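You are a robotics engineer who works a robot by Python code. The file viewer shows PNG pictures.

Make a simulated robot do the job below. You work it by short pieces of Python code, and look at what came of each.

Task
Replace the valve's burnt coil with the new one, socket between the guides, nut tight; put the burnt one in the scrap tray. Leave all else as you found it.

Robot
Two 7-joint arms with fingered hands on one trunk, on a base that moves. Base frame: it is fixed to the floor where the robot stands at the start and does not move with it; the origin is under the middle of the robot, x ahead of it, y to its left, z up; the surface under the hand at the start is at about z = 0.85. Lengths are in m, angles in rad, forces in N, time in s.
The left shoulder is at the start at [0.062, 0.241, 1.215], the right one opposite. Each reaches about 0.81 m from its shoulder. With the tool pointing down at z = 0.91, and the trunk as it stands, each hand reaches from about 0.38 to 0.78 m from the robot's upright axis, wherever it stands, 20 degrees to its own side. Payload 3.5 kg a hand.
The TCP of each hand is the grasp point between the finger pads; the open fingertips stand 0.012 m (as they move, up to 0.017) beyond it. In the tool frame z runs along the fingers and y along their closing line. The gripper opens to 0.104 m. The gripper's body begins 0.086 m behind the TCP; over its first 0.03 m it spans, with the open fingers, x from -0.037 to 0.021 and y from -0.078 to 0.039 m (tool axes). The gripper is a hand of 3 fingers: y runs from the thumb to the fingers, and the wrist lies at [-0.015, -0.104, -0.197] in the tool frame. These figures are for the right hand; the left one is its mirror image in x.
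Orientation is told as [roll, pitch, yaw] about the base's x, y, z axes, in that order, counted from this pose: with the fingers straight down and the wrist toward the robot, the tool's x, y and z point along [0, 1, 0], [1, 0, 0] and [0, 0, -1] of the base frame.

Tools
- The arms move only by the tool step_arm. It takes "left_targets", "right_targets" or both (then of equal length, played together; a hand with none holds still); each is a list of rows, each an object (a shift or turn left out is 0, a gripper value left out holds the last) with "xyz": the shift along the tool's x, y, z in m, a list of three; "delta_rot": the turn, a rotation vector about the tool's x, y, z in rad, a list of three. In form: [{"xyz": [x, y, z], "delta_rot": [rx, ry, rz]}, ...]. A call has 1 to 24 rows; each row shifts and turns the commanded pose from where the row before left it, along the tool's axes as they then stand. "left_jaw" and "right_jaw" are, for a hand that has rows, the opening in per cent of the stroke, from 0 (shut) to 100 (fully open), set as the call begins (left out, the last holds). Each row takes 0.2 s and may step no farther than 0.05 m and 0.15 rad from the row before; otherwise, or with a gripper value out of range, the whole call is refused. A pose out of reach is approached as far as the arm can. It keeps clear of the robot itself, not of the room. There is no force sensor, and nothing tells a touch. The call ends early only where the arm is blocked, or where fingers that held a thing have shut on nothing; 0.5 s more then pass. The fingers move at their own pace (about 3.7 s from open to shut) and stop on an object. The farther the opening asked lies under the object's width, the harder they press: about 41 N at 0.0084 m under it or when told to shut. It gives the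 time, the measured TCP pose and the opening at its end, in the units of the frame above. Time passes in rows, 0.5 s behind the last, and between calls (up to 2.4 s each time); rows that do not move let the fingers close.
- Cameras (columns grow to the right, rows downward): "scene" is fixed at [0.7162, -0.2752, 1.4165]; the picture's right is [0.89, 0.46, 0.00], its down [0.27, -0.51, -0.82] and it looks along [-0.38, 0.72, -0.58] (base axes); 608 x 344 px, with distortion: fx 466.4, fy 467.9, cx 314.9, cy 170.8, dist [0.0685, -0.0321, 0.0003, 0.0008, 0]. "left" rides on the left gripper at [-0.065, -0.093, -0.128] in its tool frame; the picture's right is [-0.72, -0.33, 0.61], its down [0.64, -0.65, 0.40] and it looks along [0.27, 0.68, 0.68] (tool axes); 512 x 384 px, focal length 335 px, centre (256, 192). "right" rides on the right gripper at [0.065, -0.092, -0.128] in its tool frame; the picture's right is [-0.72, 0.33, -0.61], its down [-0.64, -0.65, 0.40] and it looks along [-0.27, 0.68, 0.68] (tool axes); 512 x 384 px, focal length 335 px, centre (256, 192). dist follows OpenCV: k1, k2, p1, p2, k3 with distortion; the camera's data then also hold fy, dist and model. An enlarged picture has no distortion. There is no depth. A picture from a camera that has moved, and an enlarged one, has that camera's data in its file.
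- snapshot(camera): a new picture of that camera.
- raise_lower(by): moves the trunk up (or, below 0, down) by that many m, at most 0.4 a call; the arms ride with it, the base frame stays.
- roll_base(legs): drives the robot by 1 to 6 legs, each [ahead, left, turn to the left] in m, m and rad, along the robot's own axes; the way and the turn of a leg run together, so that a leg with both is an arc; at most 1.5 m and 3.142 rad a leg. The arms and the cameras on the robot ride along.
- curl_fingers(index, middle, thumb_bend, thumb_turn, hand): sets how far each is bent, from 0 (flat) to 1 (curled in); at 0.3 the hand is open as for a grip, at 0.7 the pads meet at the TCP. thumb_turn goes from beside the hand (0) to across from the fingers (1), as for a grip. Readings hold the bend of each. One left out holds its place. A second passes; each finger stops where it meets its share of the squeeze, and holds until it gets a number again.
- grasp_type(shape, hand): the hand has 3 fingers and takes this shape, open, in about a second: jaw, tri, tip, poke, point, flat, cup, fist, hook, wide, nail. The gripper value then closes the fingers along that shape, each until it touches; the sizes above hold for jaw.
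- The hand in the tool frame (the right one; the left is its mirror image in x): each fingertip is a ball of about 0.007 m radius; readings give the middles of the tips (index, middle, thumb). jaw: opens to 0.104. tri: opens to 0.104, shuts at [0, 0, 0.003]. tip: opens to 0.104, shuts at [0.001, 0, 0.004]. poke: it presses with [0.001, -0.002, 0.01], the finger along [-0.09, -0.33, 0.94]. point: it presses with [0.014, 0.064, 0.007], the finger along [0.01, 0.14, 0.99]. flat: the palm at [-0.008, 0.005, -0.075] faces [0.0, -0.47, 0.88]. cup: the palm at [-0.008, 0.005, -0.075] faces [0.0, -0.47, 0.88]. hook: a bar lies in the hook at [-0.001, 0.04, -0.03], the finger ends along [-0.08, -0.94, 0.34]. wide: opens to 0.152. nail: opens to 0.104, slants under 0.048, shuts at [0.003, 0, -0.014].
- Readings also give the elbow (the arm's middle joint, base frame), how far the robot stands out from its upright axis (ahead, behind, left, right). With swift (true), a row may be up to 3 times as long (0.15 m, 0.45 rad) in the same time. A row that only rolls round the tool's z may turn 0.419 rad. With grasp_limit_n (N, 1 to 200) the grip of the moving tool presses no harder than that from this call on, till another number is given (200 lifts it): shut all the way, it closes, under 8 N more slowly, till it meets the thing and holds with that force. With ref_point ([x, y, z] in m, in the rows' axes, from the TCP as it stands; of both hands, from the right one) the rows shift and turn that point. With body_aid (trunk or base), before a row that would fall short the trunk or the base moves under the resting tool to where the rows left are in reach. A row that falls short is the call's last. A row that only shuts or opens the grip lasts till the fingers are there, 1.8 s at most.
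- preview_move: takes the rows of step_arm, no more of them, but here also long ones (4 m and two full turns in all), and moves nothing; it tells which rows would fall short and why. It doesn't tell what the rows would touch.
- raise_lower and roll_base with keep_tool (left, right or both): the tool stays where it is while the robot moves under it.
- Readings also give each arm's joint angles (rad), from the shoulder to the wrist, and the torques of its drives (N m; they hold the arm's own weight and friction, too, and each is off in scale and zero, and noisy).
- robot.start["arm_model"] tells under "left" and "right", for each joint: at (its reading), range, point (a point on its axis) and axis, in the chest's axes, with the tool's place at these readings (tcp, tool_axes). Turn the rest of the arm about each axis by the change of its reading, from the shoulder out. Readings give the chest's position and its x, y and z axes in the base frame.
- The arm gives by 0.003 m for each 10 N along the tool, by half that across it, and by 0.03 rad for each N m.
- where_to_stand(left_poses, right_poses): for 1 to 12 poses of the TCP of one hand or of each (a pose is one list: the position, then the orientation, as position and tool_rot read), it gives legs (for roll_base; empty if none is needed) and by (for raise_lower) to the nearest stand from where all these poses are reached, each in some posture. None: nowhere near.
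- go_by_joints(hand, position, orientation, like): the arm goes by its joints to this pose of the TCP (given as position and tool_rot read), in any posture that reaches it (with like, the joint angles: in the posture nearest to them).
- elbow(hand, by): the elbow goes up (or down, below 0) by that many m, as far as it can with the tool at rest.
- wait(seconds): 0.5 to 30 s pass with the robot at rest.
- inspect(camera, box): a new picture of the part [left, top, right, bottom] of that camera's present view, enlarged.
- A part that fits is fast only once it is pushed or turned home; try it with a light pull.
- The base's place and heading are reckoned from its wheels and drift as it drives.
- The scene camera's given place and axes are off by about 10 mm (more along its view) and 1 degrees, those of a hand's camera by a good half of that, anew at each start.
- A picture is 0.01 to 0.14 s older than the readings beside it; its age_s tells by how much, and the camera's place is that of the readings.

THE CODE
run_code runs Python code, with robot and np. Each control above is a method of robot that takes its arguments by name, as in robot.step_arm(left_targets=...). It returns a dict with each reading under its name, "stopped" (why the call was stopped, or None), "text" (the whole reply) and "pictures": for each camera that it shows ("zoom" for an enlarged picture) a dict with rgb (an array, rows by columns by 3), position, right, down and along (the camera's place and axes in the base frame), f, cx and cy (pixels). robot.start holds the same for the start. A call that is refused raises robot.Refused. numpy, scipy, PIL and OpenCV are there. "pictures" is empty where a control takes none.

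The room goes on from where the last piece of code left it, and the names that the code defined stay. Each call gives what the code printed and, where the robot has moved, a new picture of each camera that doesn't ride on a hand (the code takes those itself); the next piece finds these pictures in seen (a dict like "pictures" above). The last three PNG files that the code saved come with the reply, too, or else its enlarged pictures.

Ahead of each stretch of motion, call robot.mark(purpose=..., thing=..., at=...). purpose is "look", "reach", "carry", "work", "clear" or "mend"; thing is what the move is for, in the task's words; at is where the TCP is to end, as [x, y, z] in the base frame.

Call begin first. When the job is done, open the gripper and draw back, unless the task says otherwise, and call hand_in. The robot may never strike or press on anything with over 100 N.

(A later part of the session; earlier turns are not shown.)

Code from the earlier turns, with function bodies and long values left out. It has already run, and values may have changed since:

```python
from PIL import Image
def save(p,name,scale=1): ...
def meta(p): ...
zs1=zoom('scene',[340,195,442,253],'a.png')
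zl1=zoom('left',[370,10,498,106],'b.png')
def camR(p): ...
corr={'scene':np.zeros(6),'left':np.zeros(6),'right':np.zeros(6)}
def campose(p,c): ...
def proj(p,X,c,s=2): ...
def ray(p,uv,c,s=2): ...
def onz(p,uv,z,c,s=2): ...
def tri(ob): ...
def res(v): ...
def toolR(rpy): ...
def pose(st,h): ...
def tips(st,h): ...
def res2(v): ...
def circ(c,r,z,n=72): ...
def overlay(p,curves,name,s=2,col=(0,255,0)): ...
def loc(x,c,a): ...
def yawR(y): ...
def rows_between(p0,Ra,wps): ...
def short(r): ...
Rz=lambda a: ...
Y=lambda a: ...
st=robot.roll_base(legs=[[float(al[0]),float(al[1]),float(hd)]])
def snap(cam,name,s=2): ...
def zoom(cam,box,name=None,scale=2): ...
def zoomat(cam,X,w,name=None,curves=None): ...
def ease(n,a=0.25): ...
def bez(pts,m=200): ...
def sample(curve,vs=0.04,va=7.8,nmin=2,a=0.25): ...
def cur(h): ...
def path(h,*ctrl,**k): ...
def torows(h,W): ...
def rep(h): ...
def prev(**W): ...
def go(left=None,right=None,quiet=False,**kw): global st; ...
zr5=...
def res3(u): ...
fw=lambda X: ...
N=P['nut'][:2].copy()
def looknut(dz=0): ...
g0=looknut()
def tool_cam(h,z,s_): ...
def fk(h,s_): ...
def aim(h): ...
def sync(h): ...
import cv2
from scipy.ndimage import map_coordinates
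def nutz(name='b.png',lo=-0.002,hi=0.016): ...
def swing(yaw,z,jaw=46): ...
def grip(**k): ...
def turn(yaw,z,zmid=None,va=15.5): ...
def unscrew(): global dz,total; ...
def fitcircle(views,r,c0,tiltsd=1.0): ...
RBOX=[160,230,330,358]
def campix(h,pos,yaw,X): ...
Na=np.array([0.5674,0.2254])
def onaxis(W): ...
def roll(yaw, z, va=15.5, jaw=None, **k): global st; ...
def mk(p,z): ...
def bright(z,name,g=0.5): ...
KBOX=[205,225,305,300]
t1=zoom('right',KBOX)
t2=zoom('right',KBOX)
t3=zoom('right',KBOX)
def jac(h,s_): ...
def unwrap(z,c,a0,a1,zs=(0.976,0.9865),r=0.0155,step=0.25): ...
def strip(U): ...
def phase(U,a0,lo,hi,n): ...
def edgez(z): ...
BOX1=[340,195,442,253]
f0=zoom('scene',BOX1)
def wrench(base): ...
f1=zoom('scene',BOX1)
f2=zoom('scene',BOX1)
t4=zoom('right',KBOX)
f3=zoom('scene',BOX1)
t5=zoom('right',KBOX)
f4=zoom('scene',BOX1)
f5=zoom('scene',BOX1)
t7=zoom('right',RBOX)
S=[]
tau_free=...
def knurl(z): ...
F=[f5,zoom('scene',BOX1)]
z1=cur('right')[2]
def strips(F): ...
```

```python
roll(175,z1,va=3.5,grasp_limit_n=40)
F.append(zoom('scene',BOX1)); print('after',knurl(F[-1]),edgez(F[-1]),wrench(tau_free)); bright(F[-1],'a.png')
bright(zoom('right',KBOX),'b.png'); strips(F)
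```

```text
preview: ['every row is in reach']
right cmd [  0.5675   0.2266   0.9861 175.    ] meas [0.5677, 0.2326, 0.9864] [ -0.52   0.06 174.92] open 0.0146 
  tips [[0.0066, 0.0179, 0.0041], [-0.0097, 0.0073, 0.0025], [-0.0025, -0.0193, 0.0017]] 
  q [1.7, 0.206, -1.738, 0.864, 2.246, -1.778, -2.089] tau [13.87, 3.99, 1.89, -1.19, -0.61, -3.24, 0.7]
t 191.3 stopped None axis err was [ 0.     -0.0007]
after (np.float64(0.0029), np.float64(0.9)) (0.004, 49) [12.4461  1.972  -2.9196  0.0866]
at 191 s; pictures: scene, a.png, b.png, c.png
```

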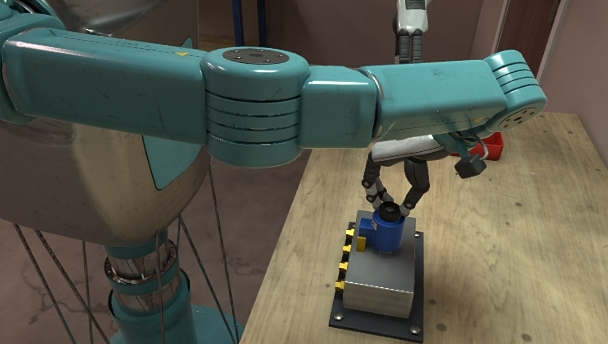

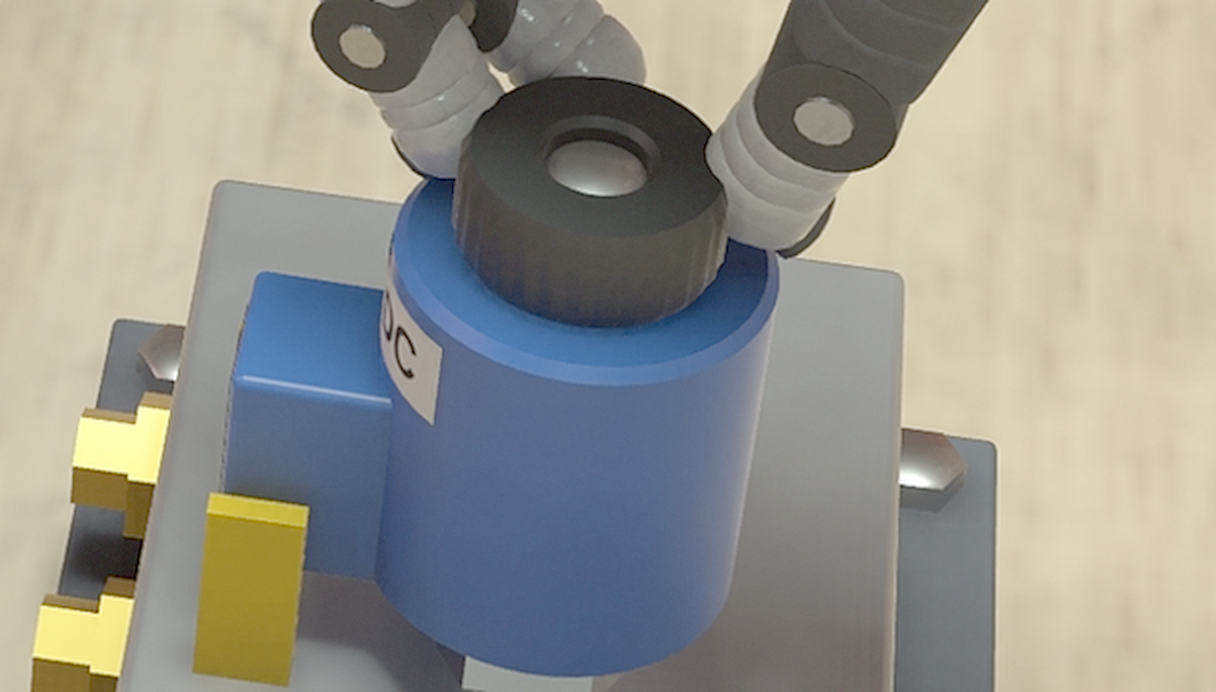

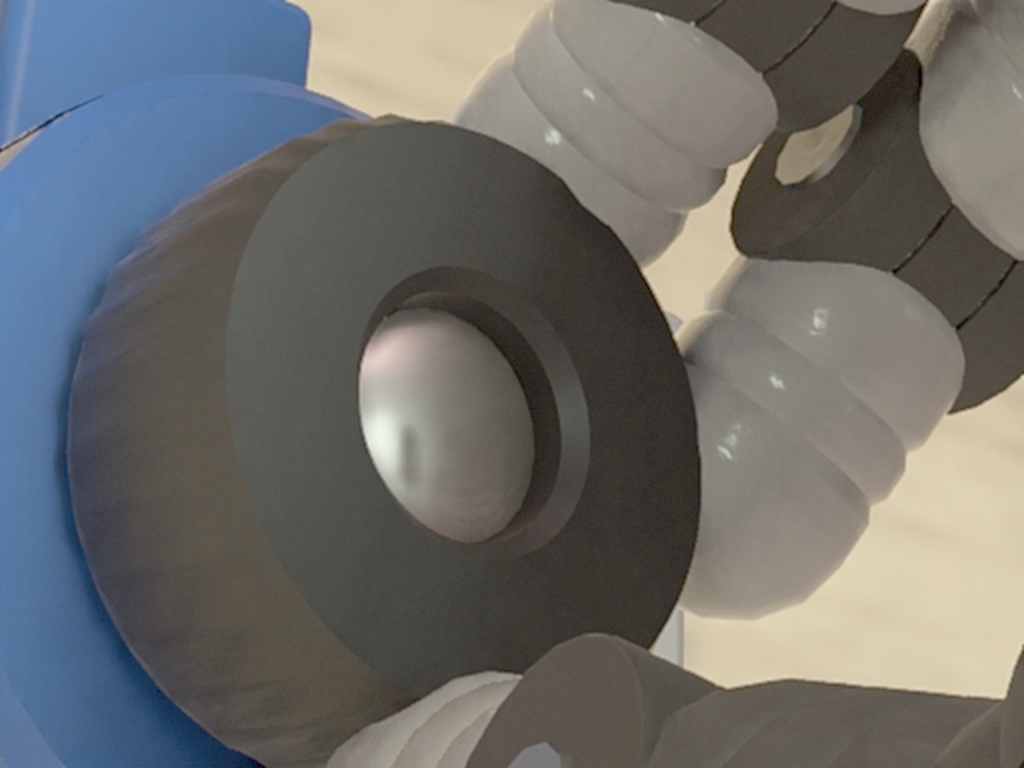

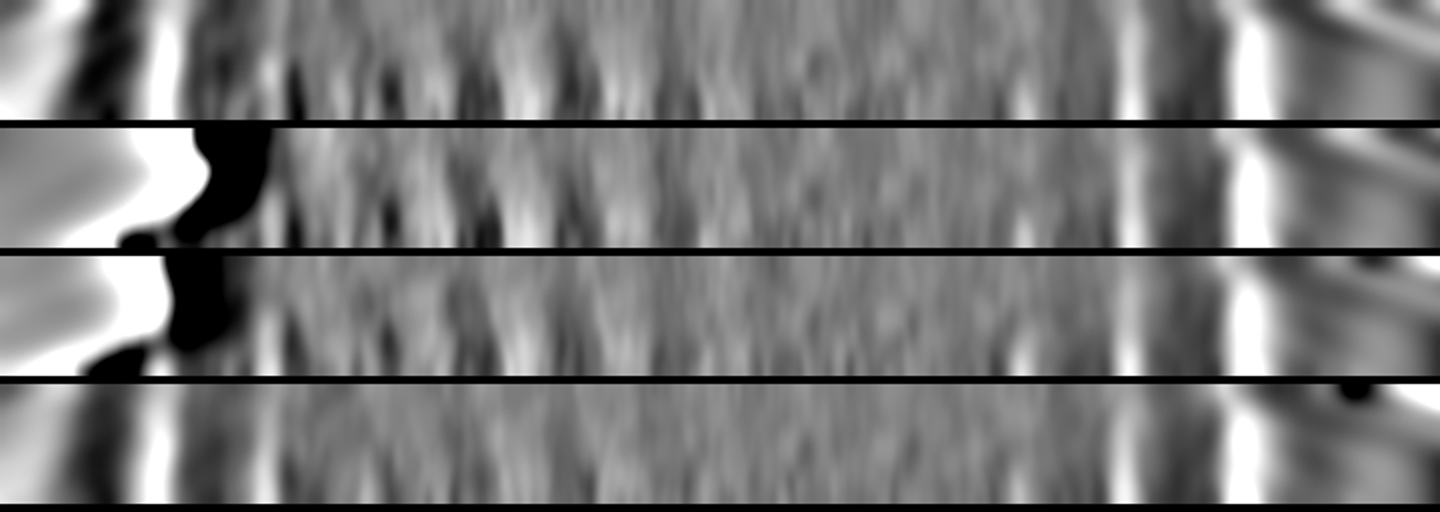

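```python
RP=np.array([0.53,0.02,1.08,75])
robot.mark(purpose='clear',thing='nut',at=RP[:3].tolist())
go(right=[cur('right')],right_jaw=55)
F.append(zoom('scene',BOX1)); print('after',knurl(F[-1]),edgez(F[-1]),'start',knurl(zs1),edgez(zs1)); bright(F[-1],'a.png')
strips([zs1,f0]+F)
```

```text
right cmd [  0.5675   0.2266   0.9861 175.    ] meas [0.5656, 0.2257, 0.9862] [  0.     0.11 174.81] open 0.0577 
  tips [[0.0057, 0.0355, 0.0041], [-0.0107, 0.0362, 0.0041], [-0.0006, -0.0363, 0.003]] 
  q [1.702, 0.216, -1.742, 0.876, 2.244, -1.78, -2.082] tau [15.33, -0.46, 4.86, -0.7, 0.53, -0.32, 0.22]
t 192.9 stopped None {"right joints allow a turn about the tool's z of": [1.745, -1.047]}
after (np.float64(0.0036), np.float64(3.3)) (0.016, 51) start (np.float64(0.0061), np.float64(1.8)) (0.102, 51)
at 193 s; pictures: scene, a.png, c.png
```

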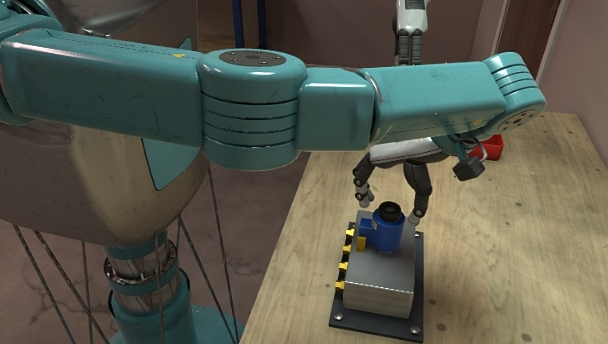

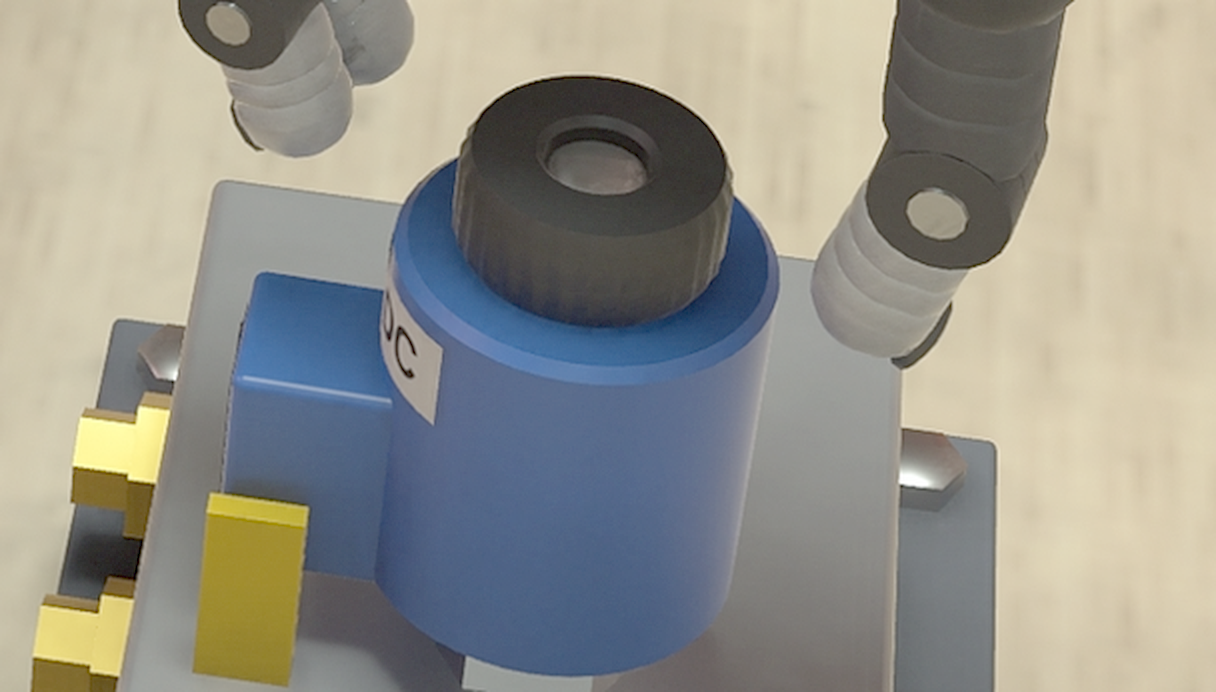

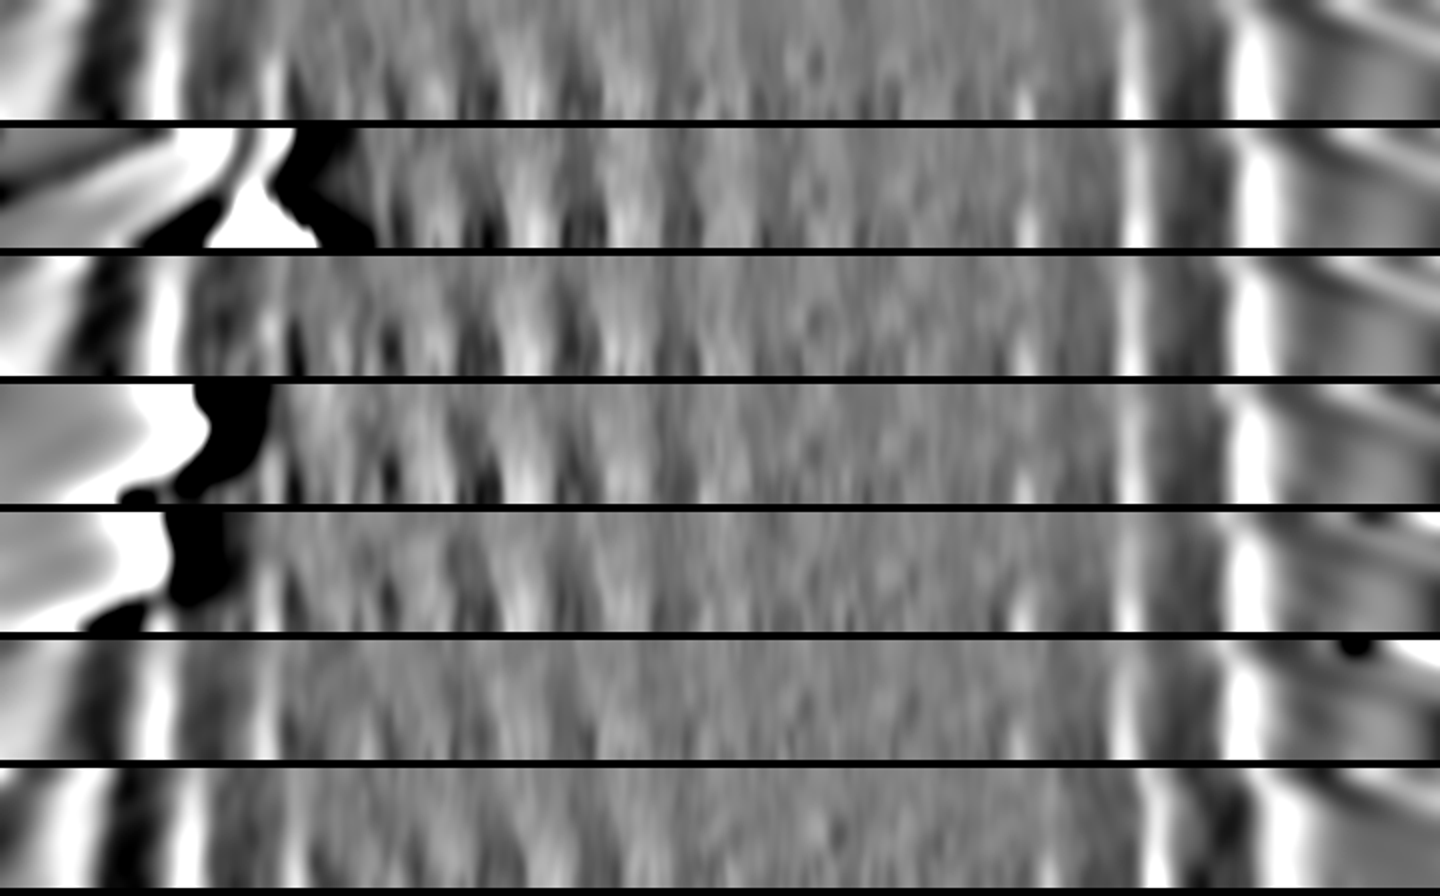

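```python
ex=0.0005
Na=np.array([0.5681,0.2256])
sync('right')
mk('mend',0.9866)
go(right=onaxis([np.r_[Na,0.9864,175]]*3),right_jaw=36)
go(right=[cur('right')]*3,right_jaw=0,grasp_limit_n=20)
G_=[zoom('scene',BOX1)]
sync('right'); c=cur('right')
go(right=path('right',np.r_[c[:3],161],va=3))
G_.append(zoom('scene',BOX1)); print(wrench(tau_free)); bright(zoom('right',KBOX),'b.png')
strips([zs1]+G_)
```

```text
right cmd [  0.5681   0.2251   0.9864 175.    ] meas [0.5659, 0.2259, 0.9858] [  0.     0.11 174.81] open 0.0372 
  tips [[0.0064, 0.0228, 0.0043], [-0.0111, 0.0251, 0.0036], [-0.0001, -0.0252, 0.0023]] 
  q [1.702, 0.218, -1.74, 0.876, 2.243, -1.782, -2.084] tau [15.24, 0.04, 4.56, -0.55, 0.43, -0.29, 0.18]
t 194.0 stopped None {"right joints allow a turn about the tool's z of": [1.745, -1.047]}
right cmd [  0.5681   0.2251   0.9864 175.    ] meas [0.566, 0.2257, 0.9855] [  0.     0.   174.92] open 0.0247 
  tips [[0.0063, 0.0196, 0.0041], [-0.0108, 0.0167, 0.0029], [0.0003, -0.022, 0.0026]] 
  q [1.7, 0.218, -1.74, 0.874, 2.243, -1.782, -2.084] tau [14.87, -0.82, 4.67, 0.18, 0.59, -0.25, 0.05]
t 195.6 stopped None {"right joints allow a turn about the tool's z of": [1.745, -1.047]}
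right cmd [  0.568    0.2254   0.9862 161.    ] meas [0.5673, 0.224, 0.9861] [  0.     0.23 160.94] open 0.0223 
  tips [[0.0076, 0.0181, 0.0039], [-0.011, 0.0165, 0.004], [-0.0027, -0.021, 0.0031]] 
  q [1.693, 0.321, -1.707, 1.0, 2.264, -1.641, -1.855] tau [15.75, 0.19, 5.65, -0.55, 0.42, 0.59, 0.27]
t 197.4 stopped None {"right joints allow a turn about the tool's z of": [1.396, -1.222]}
[-4.0648 -0.8489 -1.7711  0.3434]
at 197 s; pictures: scene, b.png, c.png
```

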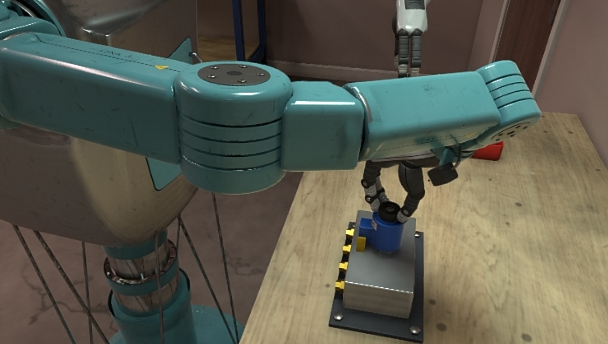

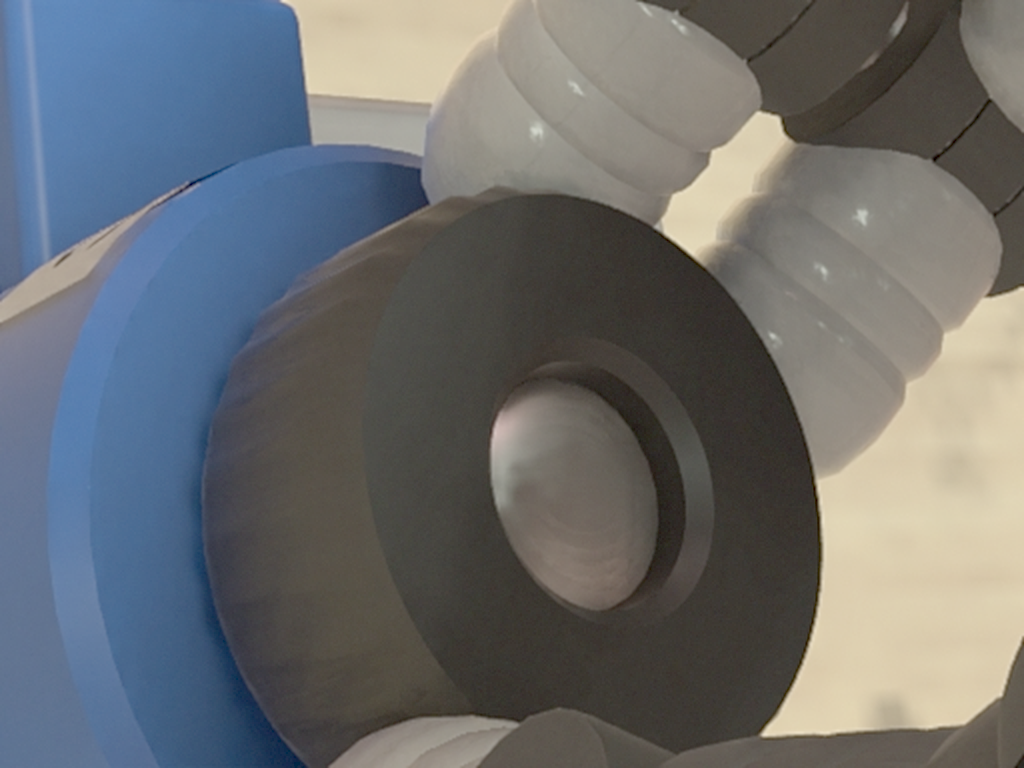

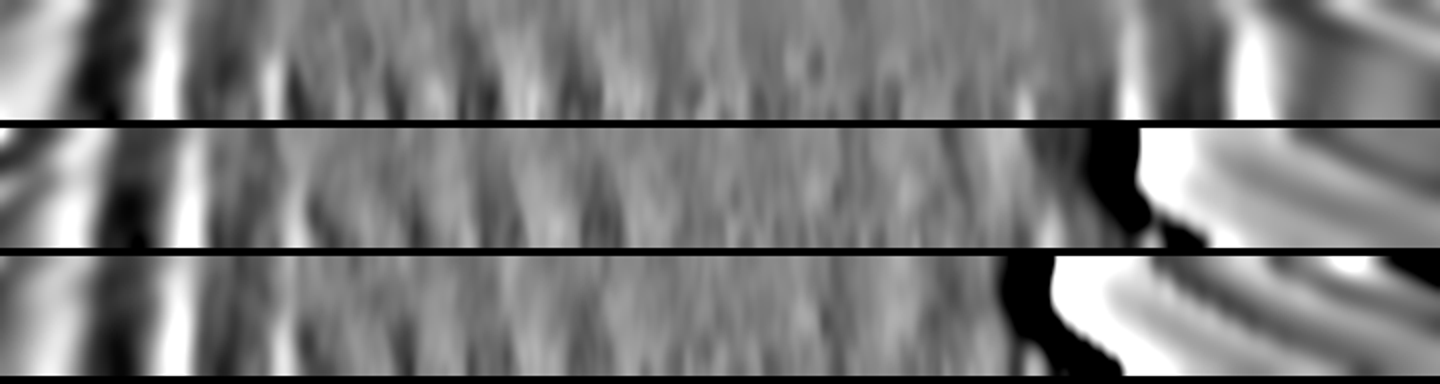

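```python
c=cur('right')
go(right=path('right',np.r_[c[:3],152],va=2.5),grasp_limit_n=26)
G_.append(zoom('scene',BOX1)); print(wrench(tau_free))
robot.mark(purpose='clear',thing='nut',at=RP[:3].tolist())
go(right=[np.r_[c[:3],152-k] for k in (1,2,3,4,5)],right_jaw=60)
G_.append(zoom('scene',BOX1)); bright(G_[-1],'a.png')
strips([zs1]+G_)
```

```text
right cmd [  0.568    0.2254   0.9862 152.    ] meas [0.5686, 0.2251, 0.9859] [  0.23   0.06 151.83] open 0.02 
  tips [[0.0076, 0.0181, 0.0039], [-0.0119, 0.0162, 0.0037], [-0.0021, -0.0194, 0.002]] 
  q [1.709, 0.38, -1.73, 1.08, 2.3, -1.531, -1.719] tau [15.44, 0.07, 5.98, 0.1, 0.58, 0.65, 0.25]
t 198.7 stopped None {"right joints allow a turn about the tool's z of": [1.222, -1.396]}
[-4.3109  0.916  -1.6473  0.3078]
right cmd [  0.568    0.2254   0.9862 147.    ] meas [0.5675, 0.2244, 0.9864] [  0.17   0.11 146.45] open 0.0606 
  tips [[0.0051, 0.0386, 0.0044], [-0.011, 0.0383, 0.0039], [-0.0007, -0.0392, 0.0031]] 
  q [1.71, 0.426, -1.724, 1.147, 2.297, -1.461, -1.627] tau [14.96, 0.34, 5.45, 0.22, 0.57, 0.07, 0.18]
t 200.1 stopped None {"right joints allow a turn about the tool's z of": [1.222, -1.571]}
at 200 s; pictures: scene, a.png, c.png
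```

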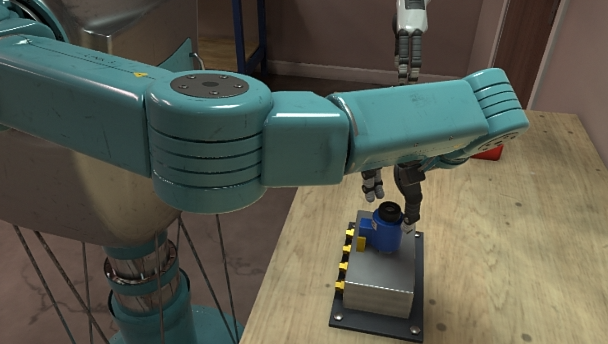

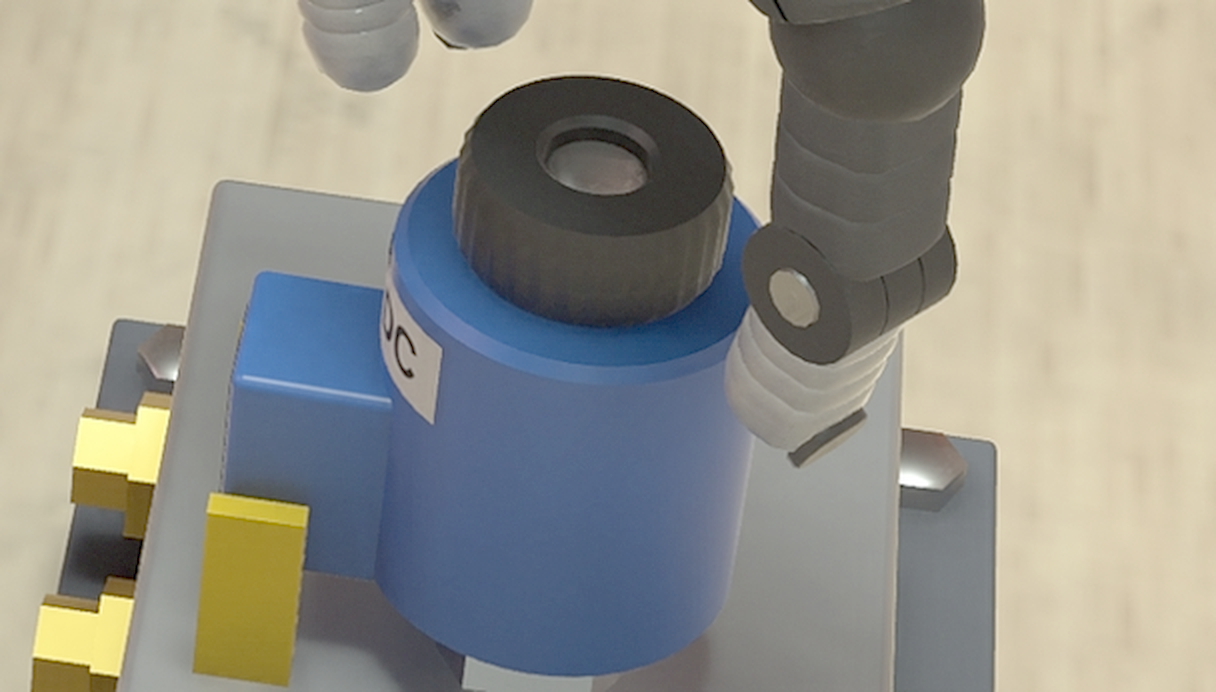

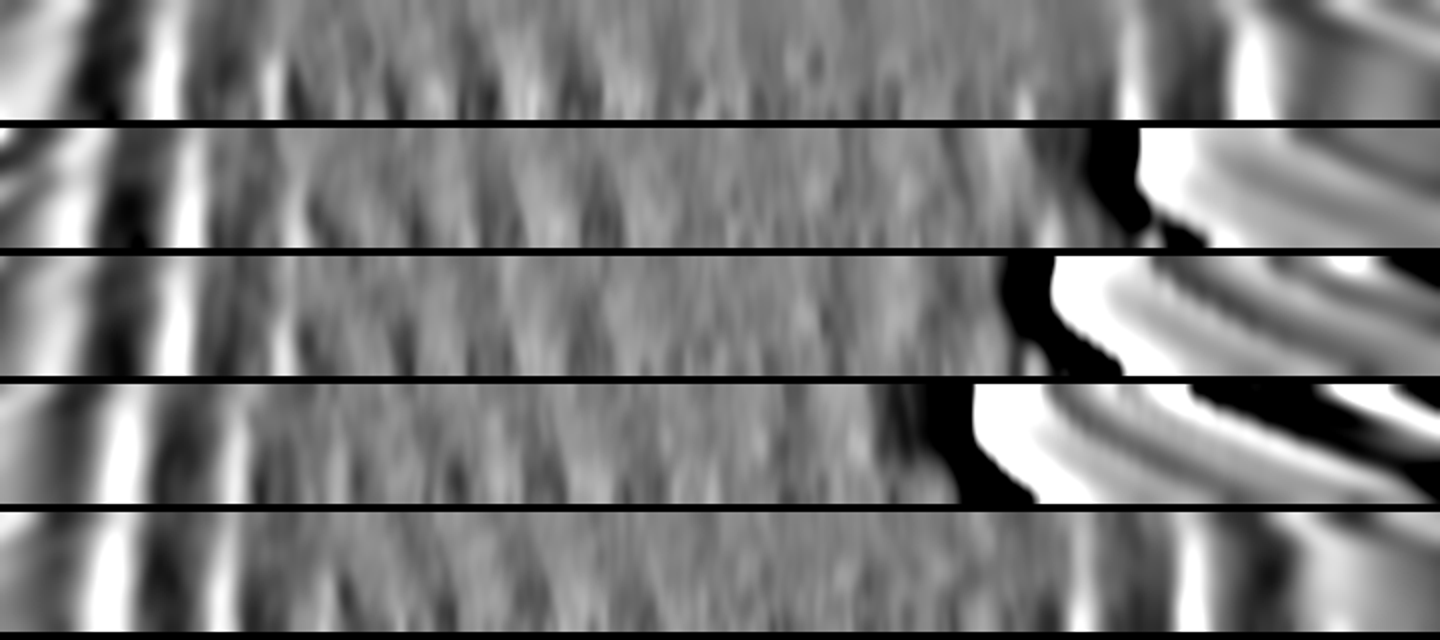

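```python
def edge_r(z,a0,a1,r,zz,gam=1.0):
    g=(np.asarray(z['rgb']).astype(np.float64).mean(2)/255)**gam
    A=np.radians(np.arange(a0,a1,.5)); X=np.c_[N[0]+r*np.cos(A),N[1]+r*np.sin(A),np.full(len(A),zz)]
    uv=proj(z,X,corr['scene'],1); up=proj(z,X+[0,0,.001],corr['scene'],1)-uv
    s=np.linspace(-1.2,1.2,97); U=uv[:,None,:]+s[None,:,None]*up[:,None,:]
    I=map_coordinates(g,[U[...,1]-.5,U[...,0]-.5],order=3); lo=I[:,:12].mean(1,keepdims=True); hi=I[:,-12:].mean(1,keepdims=True)
    pr=((I-lo)/(hi-lo)).mean(0); j=np.argmax(pr>.5)
    return round(float(np.interp(.5,pr[j-1:j+1],s[j-1:j+1])),3),int(255*lo.mean()**(1/gam)),int(255*hi.mean()**(1/gam))
for lab,z in [('start',zs1),('f0 free',f0),('f1',f1),('f2',f2),('f3',f3),('f4',f4),('f5 free',f5),('F1',F[1]),('F2',F[2]),('F3',F[3]),('F4 free',F[4]),('G0',G_[0]),('G1',G_[1]),('G2',G_[2]),('G3 free',G_[3])]:
    print(lab,edge_r(z,80,135,.0152,.9881),edge_r(z,80,135,.0152,.9881,2.2),edge_r(z,-100,-50,.0152,.9743))
```

```text
start (0.109, 43, 155) (0.142, 43, 154) (-0.544, 36, 9)
f0 free (0.057, 11, 127) (0.077, 11, 135) (0.073, 19, 9)
f1 (0.087, 10, 85) (0.133, 10, 90) (-0.09, 15, 8)
f2 (0.058, 12, 106) (0.105, 12, 113) (-0.093, 20, 9)
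f3 (-0.025, 13, 149) (0.02, 12, 149) (-0.013, 29, 10)
f4 (-0.054, 7, 147) (-0.003, 5, 147) (-0.009, 29, 11)
f5 free (0.046, 9, 148) (0.1, 10, 148) (-0.06, 19, 8)
F1 (-0.051, 9, 149) (-0.002, 7, 149) (-0.076, 19, 8)
F2 (-0.051, 10, 149) (-0.002, 8, 149) (-0.017, 27, 10)
F3 (-0.012, 8, 76) (0.033, 8, 85) (0.015, 44, 13)
F4 free (0.045, 9, 148) (0.1, 9, 148) (0.077, 37, 12)
G0 (-0.04, 8, 141) (0.01, 7, 143) (0.043, 35, 12)
G1 (-0.005, 9, 117) (0.042, 9, 124) (0.025, 30, 11)
G2 (-0.043, 10, 84) (-0.012, 10, 94) (0.021, 30, 11)
G3 free (0.048, 11, 148) (0.099, 11, 148) (0.062, 29, 10)
at 200 s; pictures: none, as the robot has not moved
```

```python
def topmap(z,uv,s=2):
    c=onz(z,uv,.9881,corr[z['cam']],s)[:2]; g=np.asarray(z['rgb']).astype(np.float32).mean(2)
    q=np.linspace(-.016,.016,200); XX,YY=np.meshgrid(q,-q); X=np.c_[c[0]+XX.ravel(),c[1]+YY.ravel(),np.full(XX.size,.9881)]
    uv=proj(z,X,corr[z['cam']],1); I=map_coordinates(g,[uv[:,1]-.5,uv[:,0]-.5],order=1).reshape(XX.shape)
    r=np.hypot(XX,YY); m=((r>.0082)&(r<.0142)).astype(np.float32); L=np.log(I+1)
    B=lambda s:cv2.GaussianBlur(L*m,(0,0),s)/(cv2.GaussianBlur(m,(0,0),s)+1e-6)
    return (B(2.5)-B(12))*m
zs_=[zoom('right',KBOX) for _ in range(6)]; tN=dict(zs_[0]); tN['rgb']=np.mean([z['rgb'] for z in zs_],0); bright(tN,'b.png')
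uvN=proj(tN,np.r_[N,.9881],corr['right']); print(uvN)
M=[topmap(zs1,(598,154)),topmap(zl1,(286,198)),topmap(zr5,(520,372)),topmap(g0[0],(547,381)),topmap(t1,(642,482)),topmap(t2,(686,512)),topmap(t3,(675,519)),topmap(t4,(640,497)),topmap(t5,(637,517)),topmap(tN,uvN)]
im=np.vstack([np.hstack(M[:5]),np.hstack(M[5:])]); Image.fromarray(np.clip(128+im*2500,0,255).astype(np.uint8)).resize((1500,600)).save('a.png')
```

```text
[618.6072 449.9667]
at 200 s; pictures: b.png, a.png
```

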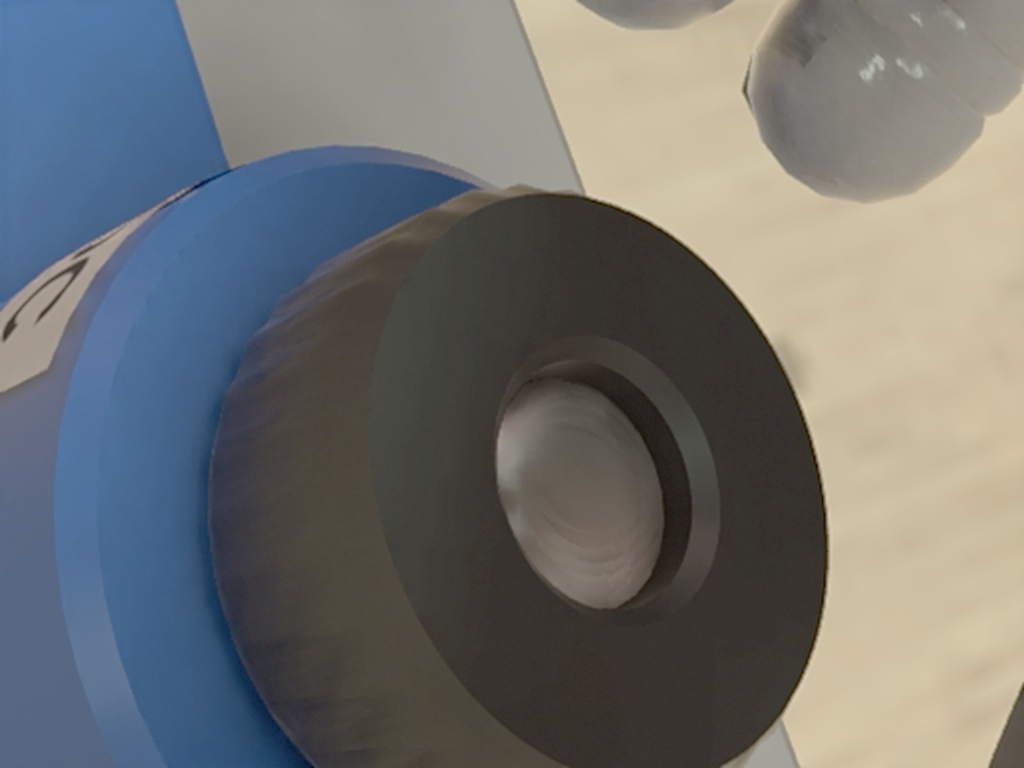

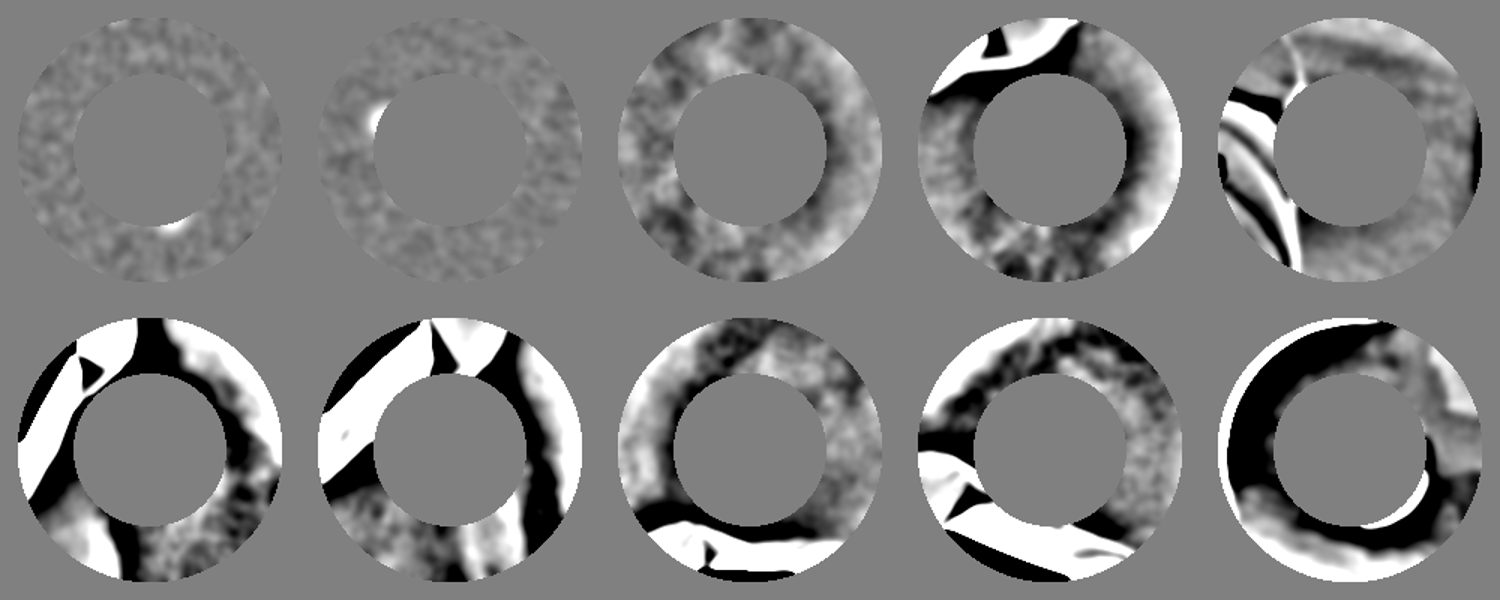

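```python
tau_free=np.array(st['right_joint torques'])
def peaks(z):
    U=unwrap(z,N,-160,20); L=np.log(U[25:]+2).mean(0); L=cv2.GaussianBlur(L[None],(0,0),2)[0]-cv2.GaussianBlur(L[None],(0,0),16)[0]; A=-160+np.arange(len(L))*.25
    return [(float(A[i]),round(float(L[i]),2)) for i in range(1,len(L)-1) if L[i]>L[i-1] and L[i]>=L[i+1] and L[i]>.05 and (-150<A[i]<-115 or -40<A[i]<0)]
for lab,z in [('start',zs1),('f5',f5),('F3',F[3]),('F4',F[4]),('G1',G_[1]),('G2',G_[2]),('G3',G_[3])]: print(lab,peaks(z))
sync('right'); c=cur('right')
mk('work',0.9862)
go(right=[c]*4,right_jaw=0,grasp_limit_n=26)
H=[zoom('scene',BOX1)]; HK=[zoom('right',KBOX)]; print(peaks(H[-1]),wrench(tau_free))
for a in (12,7,7):
    c=cur('right'); go(right=path('right',np.r_[c[:3],c[3]-a],va=3.5))
    H.append(zoom('scene',BOX1)); HK.append(zoom('right',KBOX)); print(peaks(H[-1]),wrench(tau_free))
    if abs(wrench(tau_free)[0])>7: break
bright(H[-1],'a.png'); bright(HK[-1],'b.png'); strips([zs1]+H)
```

```text
start [(-139.5, 0.18), (-126.0, 0.11), (-18.75, 0.13), (-3.75, 0.18)]
f5 [(-139.75, 0.2), (-126.25, 0.09), (-117.5, 0.05), (-18.75, 0.13), (-3.75, 0.17)]
F3 [(-140.5, 0.17), (-127.0, 0.11), (-19.5, 0.12), (-4.75, 0.17)]
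F4 [(-136.5, 0.18), (-123.25, 0.1), (-15.5, 0.16)]
G1 [(-138.0, 0.18), (-124.75, 0.11), (-36.25, 0.05), (-18.0, 0.15)]
G2 [(-144.75, 0.17), (-130.75, 0.14), (-117.75, 0.05), (-28.75, 0.17), (-0.25, 0.08)]
G3 [(-146.5, 0.17), (-132.5, 0.15), (-119.5, 0.06), (-24.75, 0.12), (-11.0, 0.19)]
right cmd [  0.5679   0.2246   0.9865 147.    ] meas [0.567, 0.2244, 0.9869] [  0.17   0.06 146.45] open 0.0204 
  tips [[0.0061, 0.0182, 0.0049], [-0.0106, 0.016, 0.0043], [-0.0002, -0.0211, 0.0033]] 
  q [1.71, 0.428, -1.723, 1.145, 2.299, -1.461, -1.628] tau [15.23, -0.23, 4.89, -0.24, 0.17, 0.21, 0.09]
t 203.1 stopped None {"right joints allow a turn about the tool's z of": [1.222, -1.571]}
[(-146.5, 0.17), (-132.25, 0.14), (-119.5, 0.06), (-25.0, 0.09)] [-0.8107 -1.131   1.2684 -0.0594]
right cmd [  0.5679   0.2246   0.9865 135.    ] meas [0.5656, 0.2238, 0.9871] [  0.23  -0.11 135.05] open 0.0197 
  tips [[0.0037, 0.0173, 0.0038], [-0.0106, 0.016, 0.0043], [-0.0043, -0.022, 0.0035]] 
  q [1.719, 0.506, -1.744, 1.265, 2.295, -1.307, -1.447] tau [15.33, 0.99, 6.54, -2.29, -0.28, 1.71, 0.03]
t 204.4 stopped None {"right joints allow a turn about the tool's z of": [1.047, -1.745]}
[(-147.25, 0.16), (-133.25, 0.15), (-120.25, 0.06), (-5.25, 0.05)] [-7.488  -2.4912  1.3389  0.2024]
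at 204 s; pictures: scene, a.png, b.png, c.png
```

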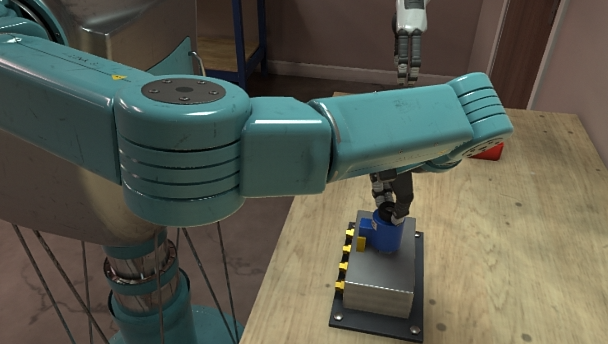

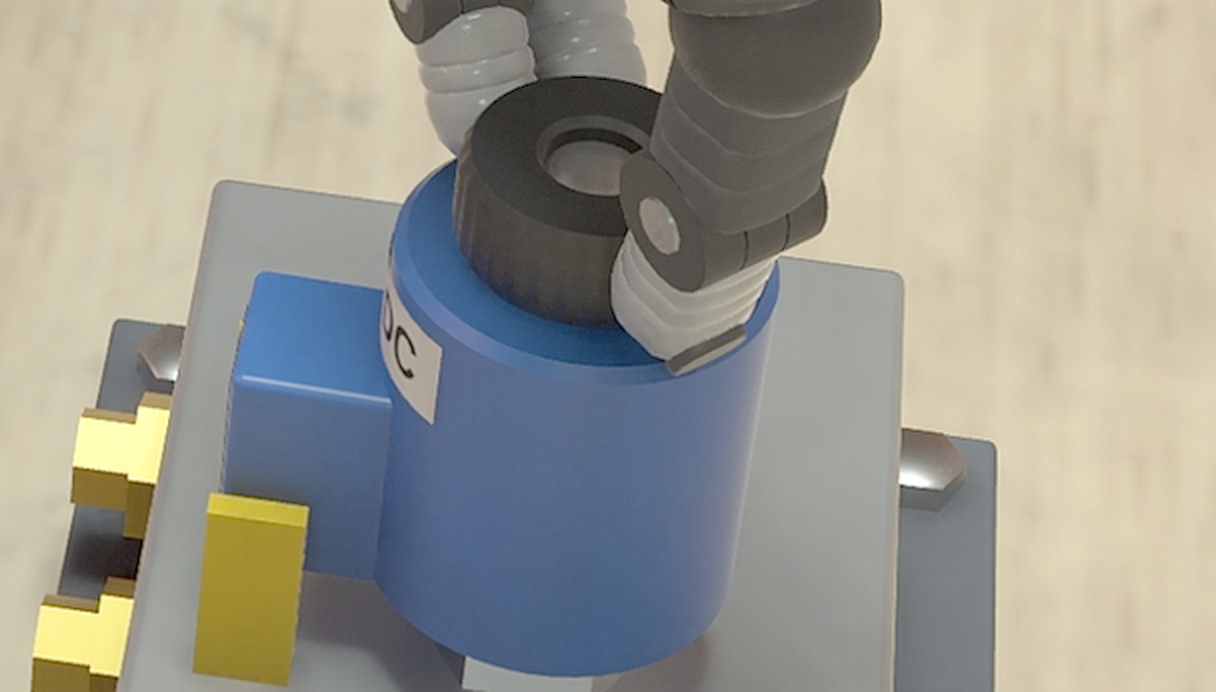

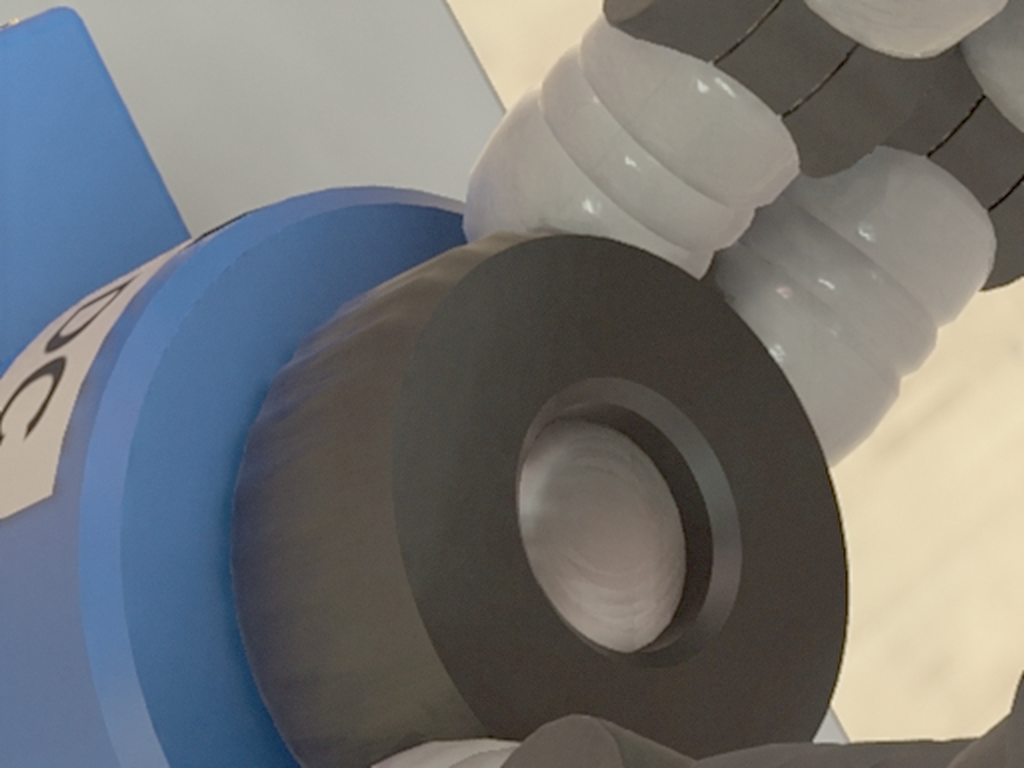

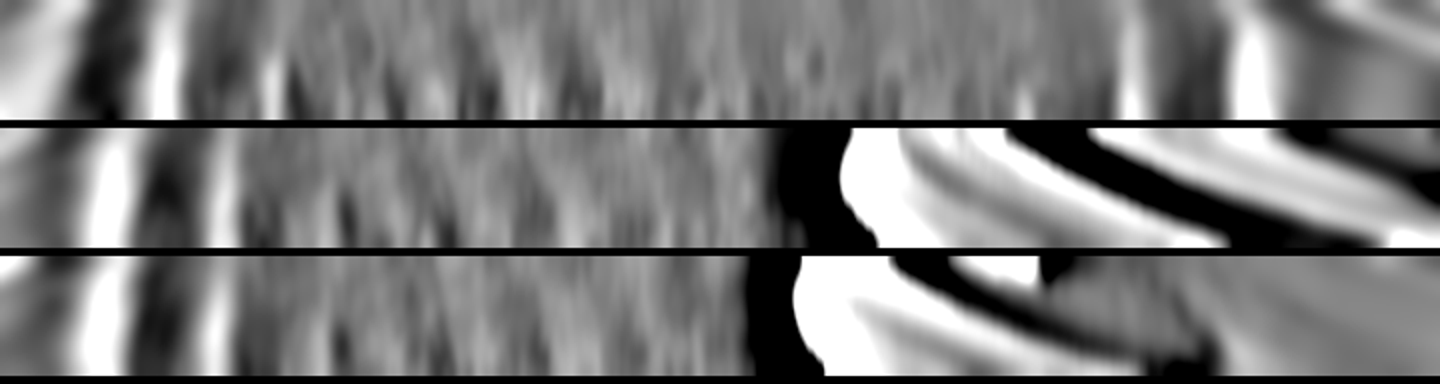

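```python
for a,sx in ((7,-0.0008),(7,0)):
    sync('right'); c=cur('right'); go(right=path('right',np.r_[c[:3]+sx*Y(c[3])[:,0],c[3]-a],va=3.5))
    H.append(zoom('scene',BOX1)); HK.append(zoom('right',KBOX)); print(peaks(H[-1]),wrench(tau_free))
    if abs(wrench(tau_free)[0])>12: break
bright(H[-1],'a.png'); bright(HK[-1],'b.png'); strips([zs1]+H)
```

```text
right cmd [  0.5685   0.2261   0.9865 128.    ] meas [0.5656, 0.224, 0.9855] [  0.34   0.   128.4 ] open 0.0197 
  tips [[0.0037, 0.0173, 0.0038], [-0.0106, 0.016, 0.0043], [-0.0034, -0.022, 0.0031]] 
  q [1.726, 0.546, -1.749, 1.33, 2.274, -1.222, -1.33] tau [16.95, 1.22, 7.53, -1.92, -0.19, 2.23, 0.13]
t 205.1 stopped None {"right joints allow a turn about the tool's z of": [0.873, -1.92]}
[(-140.0, 0.18), (-126.5, 0.11), (-9.0, 0.14), (-0.5, 0.08)] [-9.1231 -1.0144 -0.5988  0.3609]
right cmd [  0.5686   0.2259   0.9864 121.    ] meas [0.569, 0.2262, 0.9866] [ -0.11   0.   120.95] open 0.0187 
  tips [[0.0058, 0.0183, 0.0046], [-0.0103, 0.0147, 0.0029], [-0.0019, -0.022, 0.003]] 
  q [1.737, 0.59, -1.758, 1.403, 2.241, -1.121, -1.201] tau [13.71, 0.44, 5.21, -0.71, 0.4, -0.22, 0.31]
t 206.1 stopped None {"right joints allow a turn about the tool's z of": [0.698, -1.92]}
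[(-140.25, 0.17), (-126.75, 0.12)] [ 0.7021 -1.2436  0.7916  0.1516]
at 206 s; pictures: scene, a.png, b.png, c.png
```

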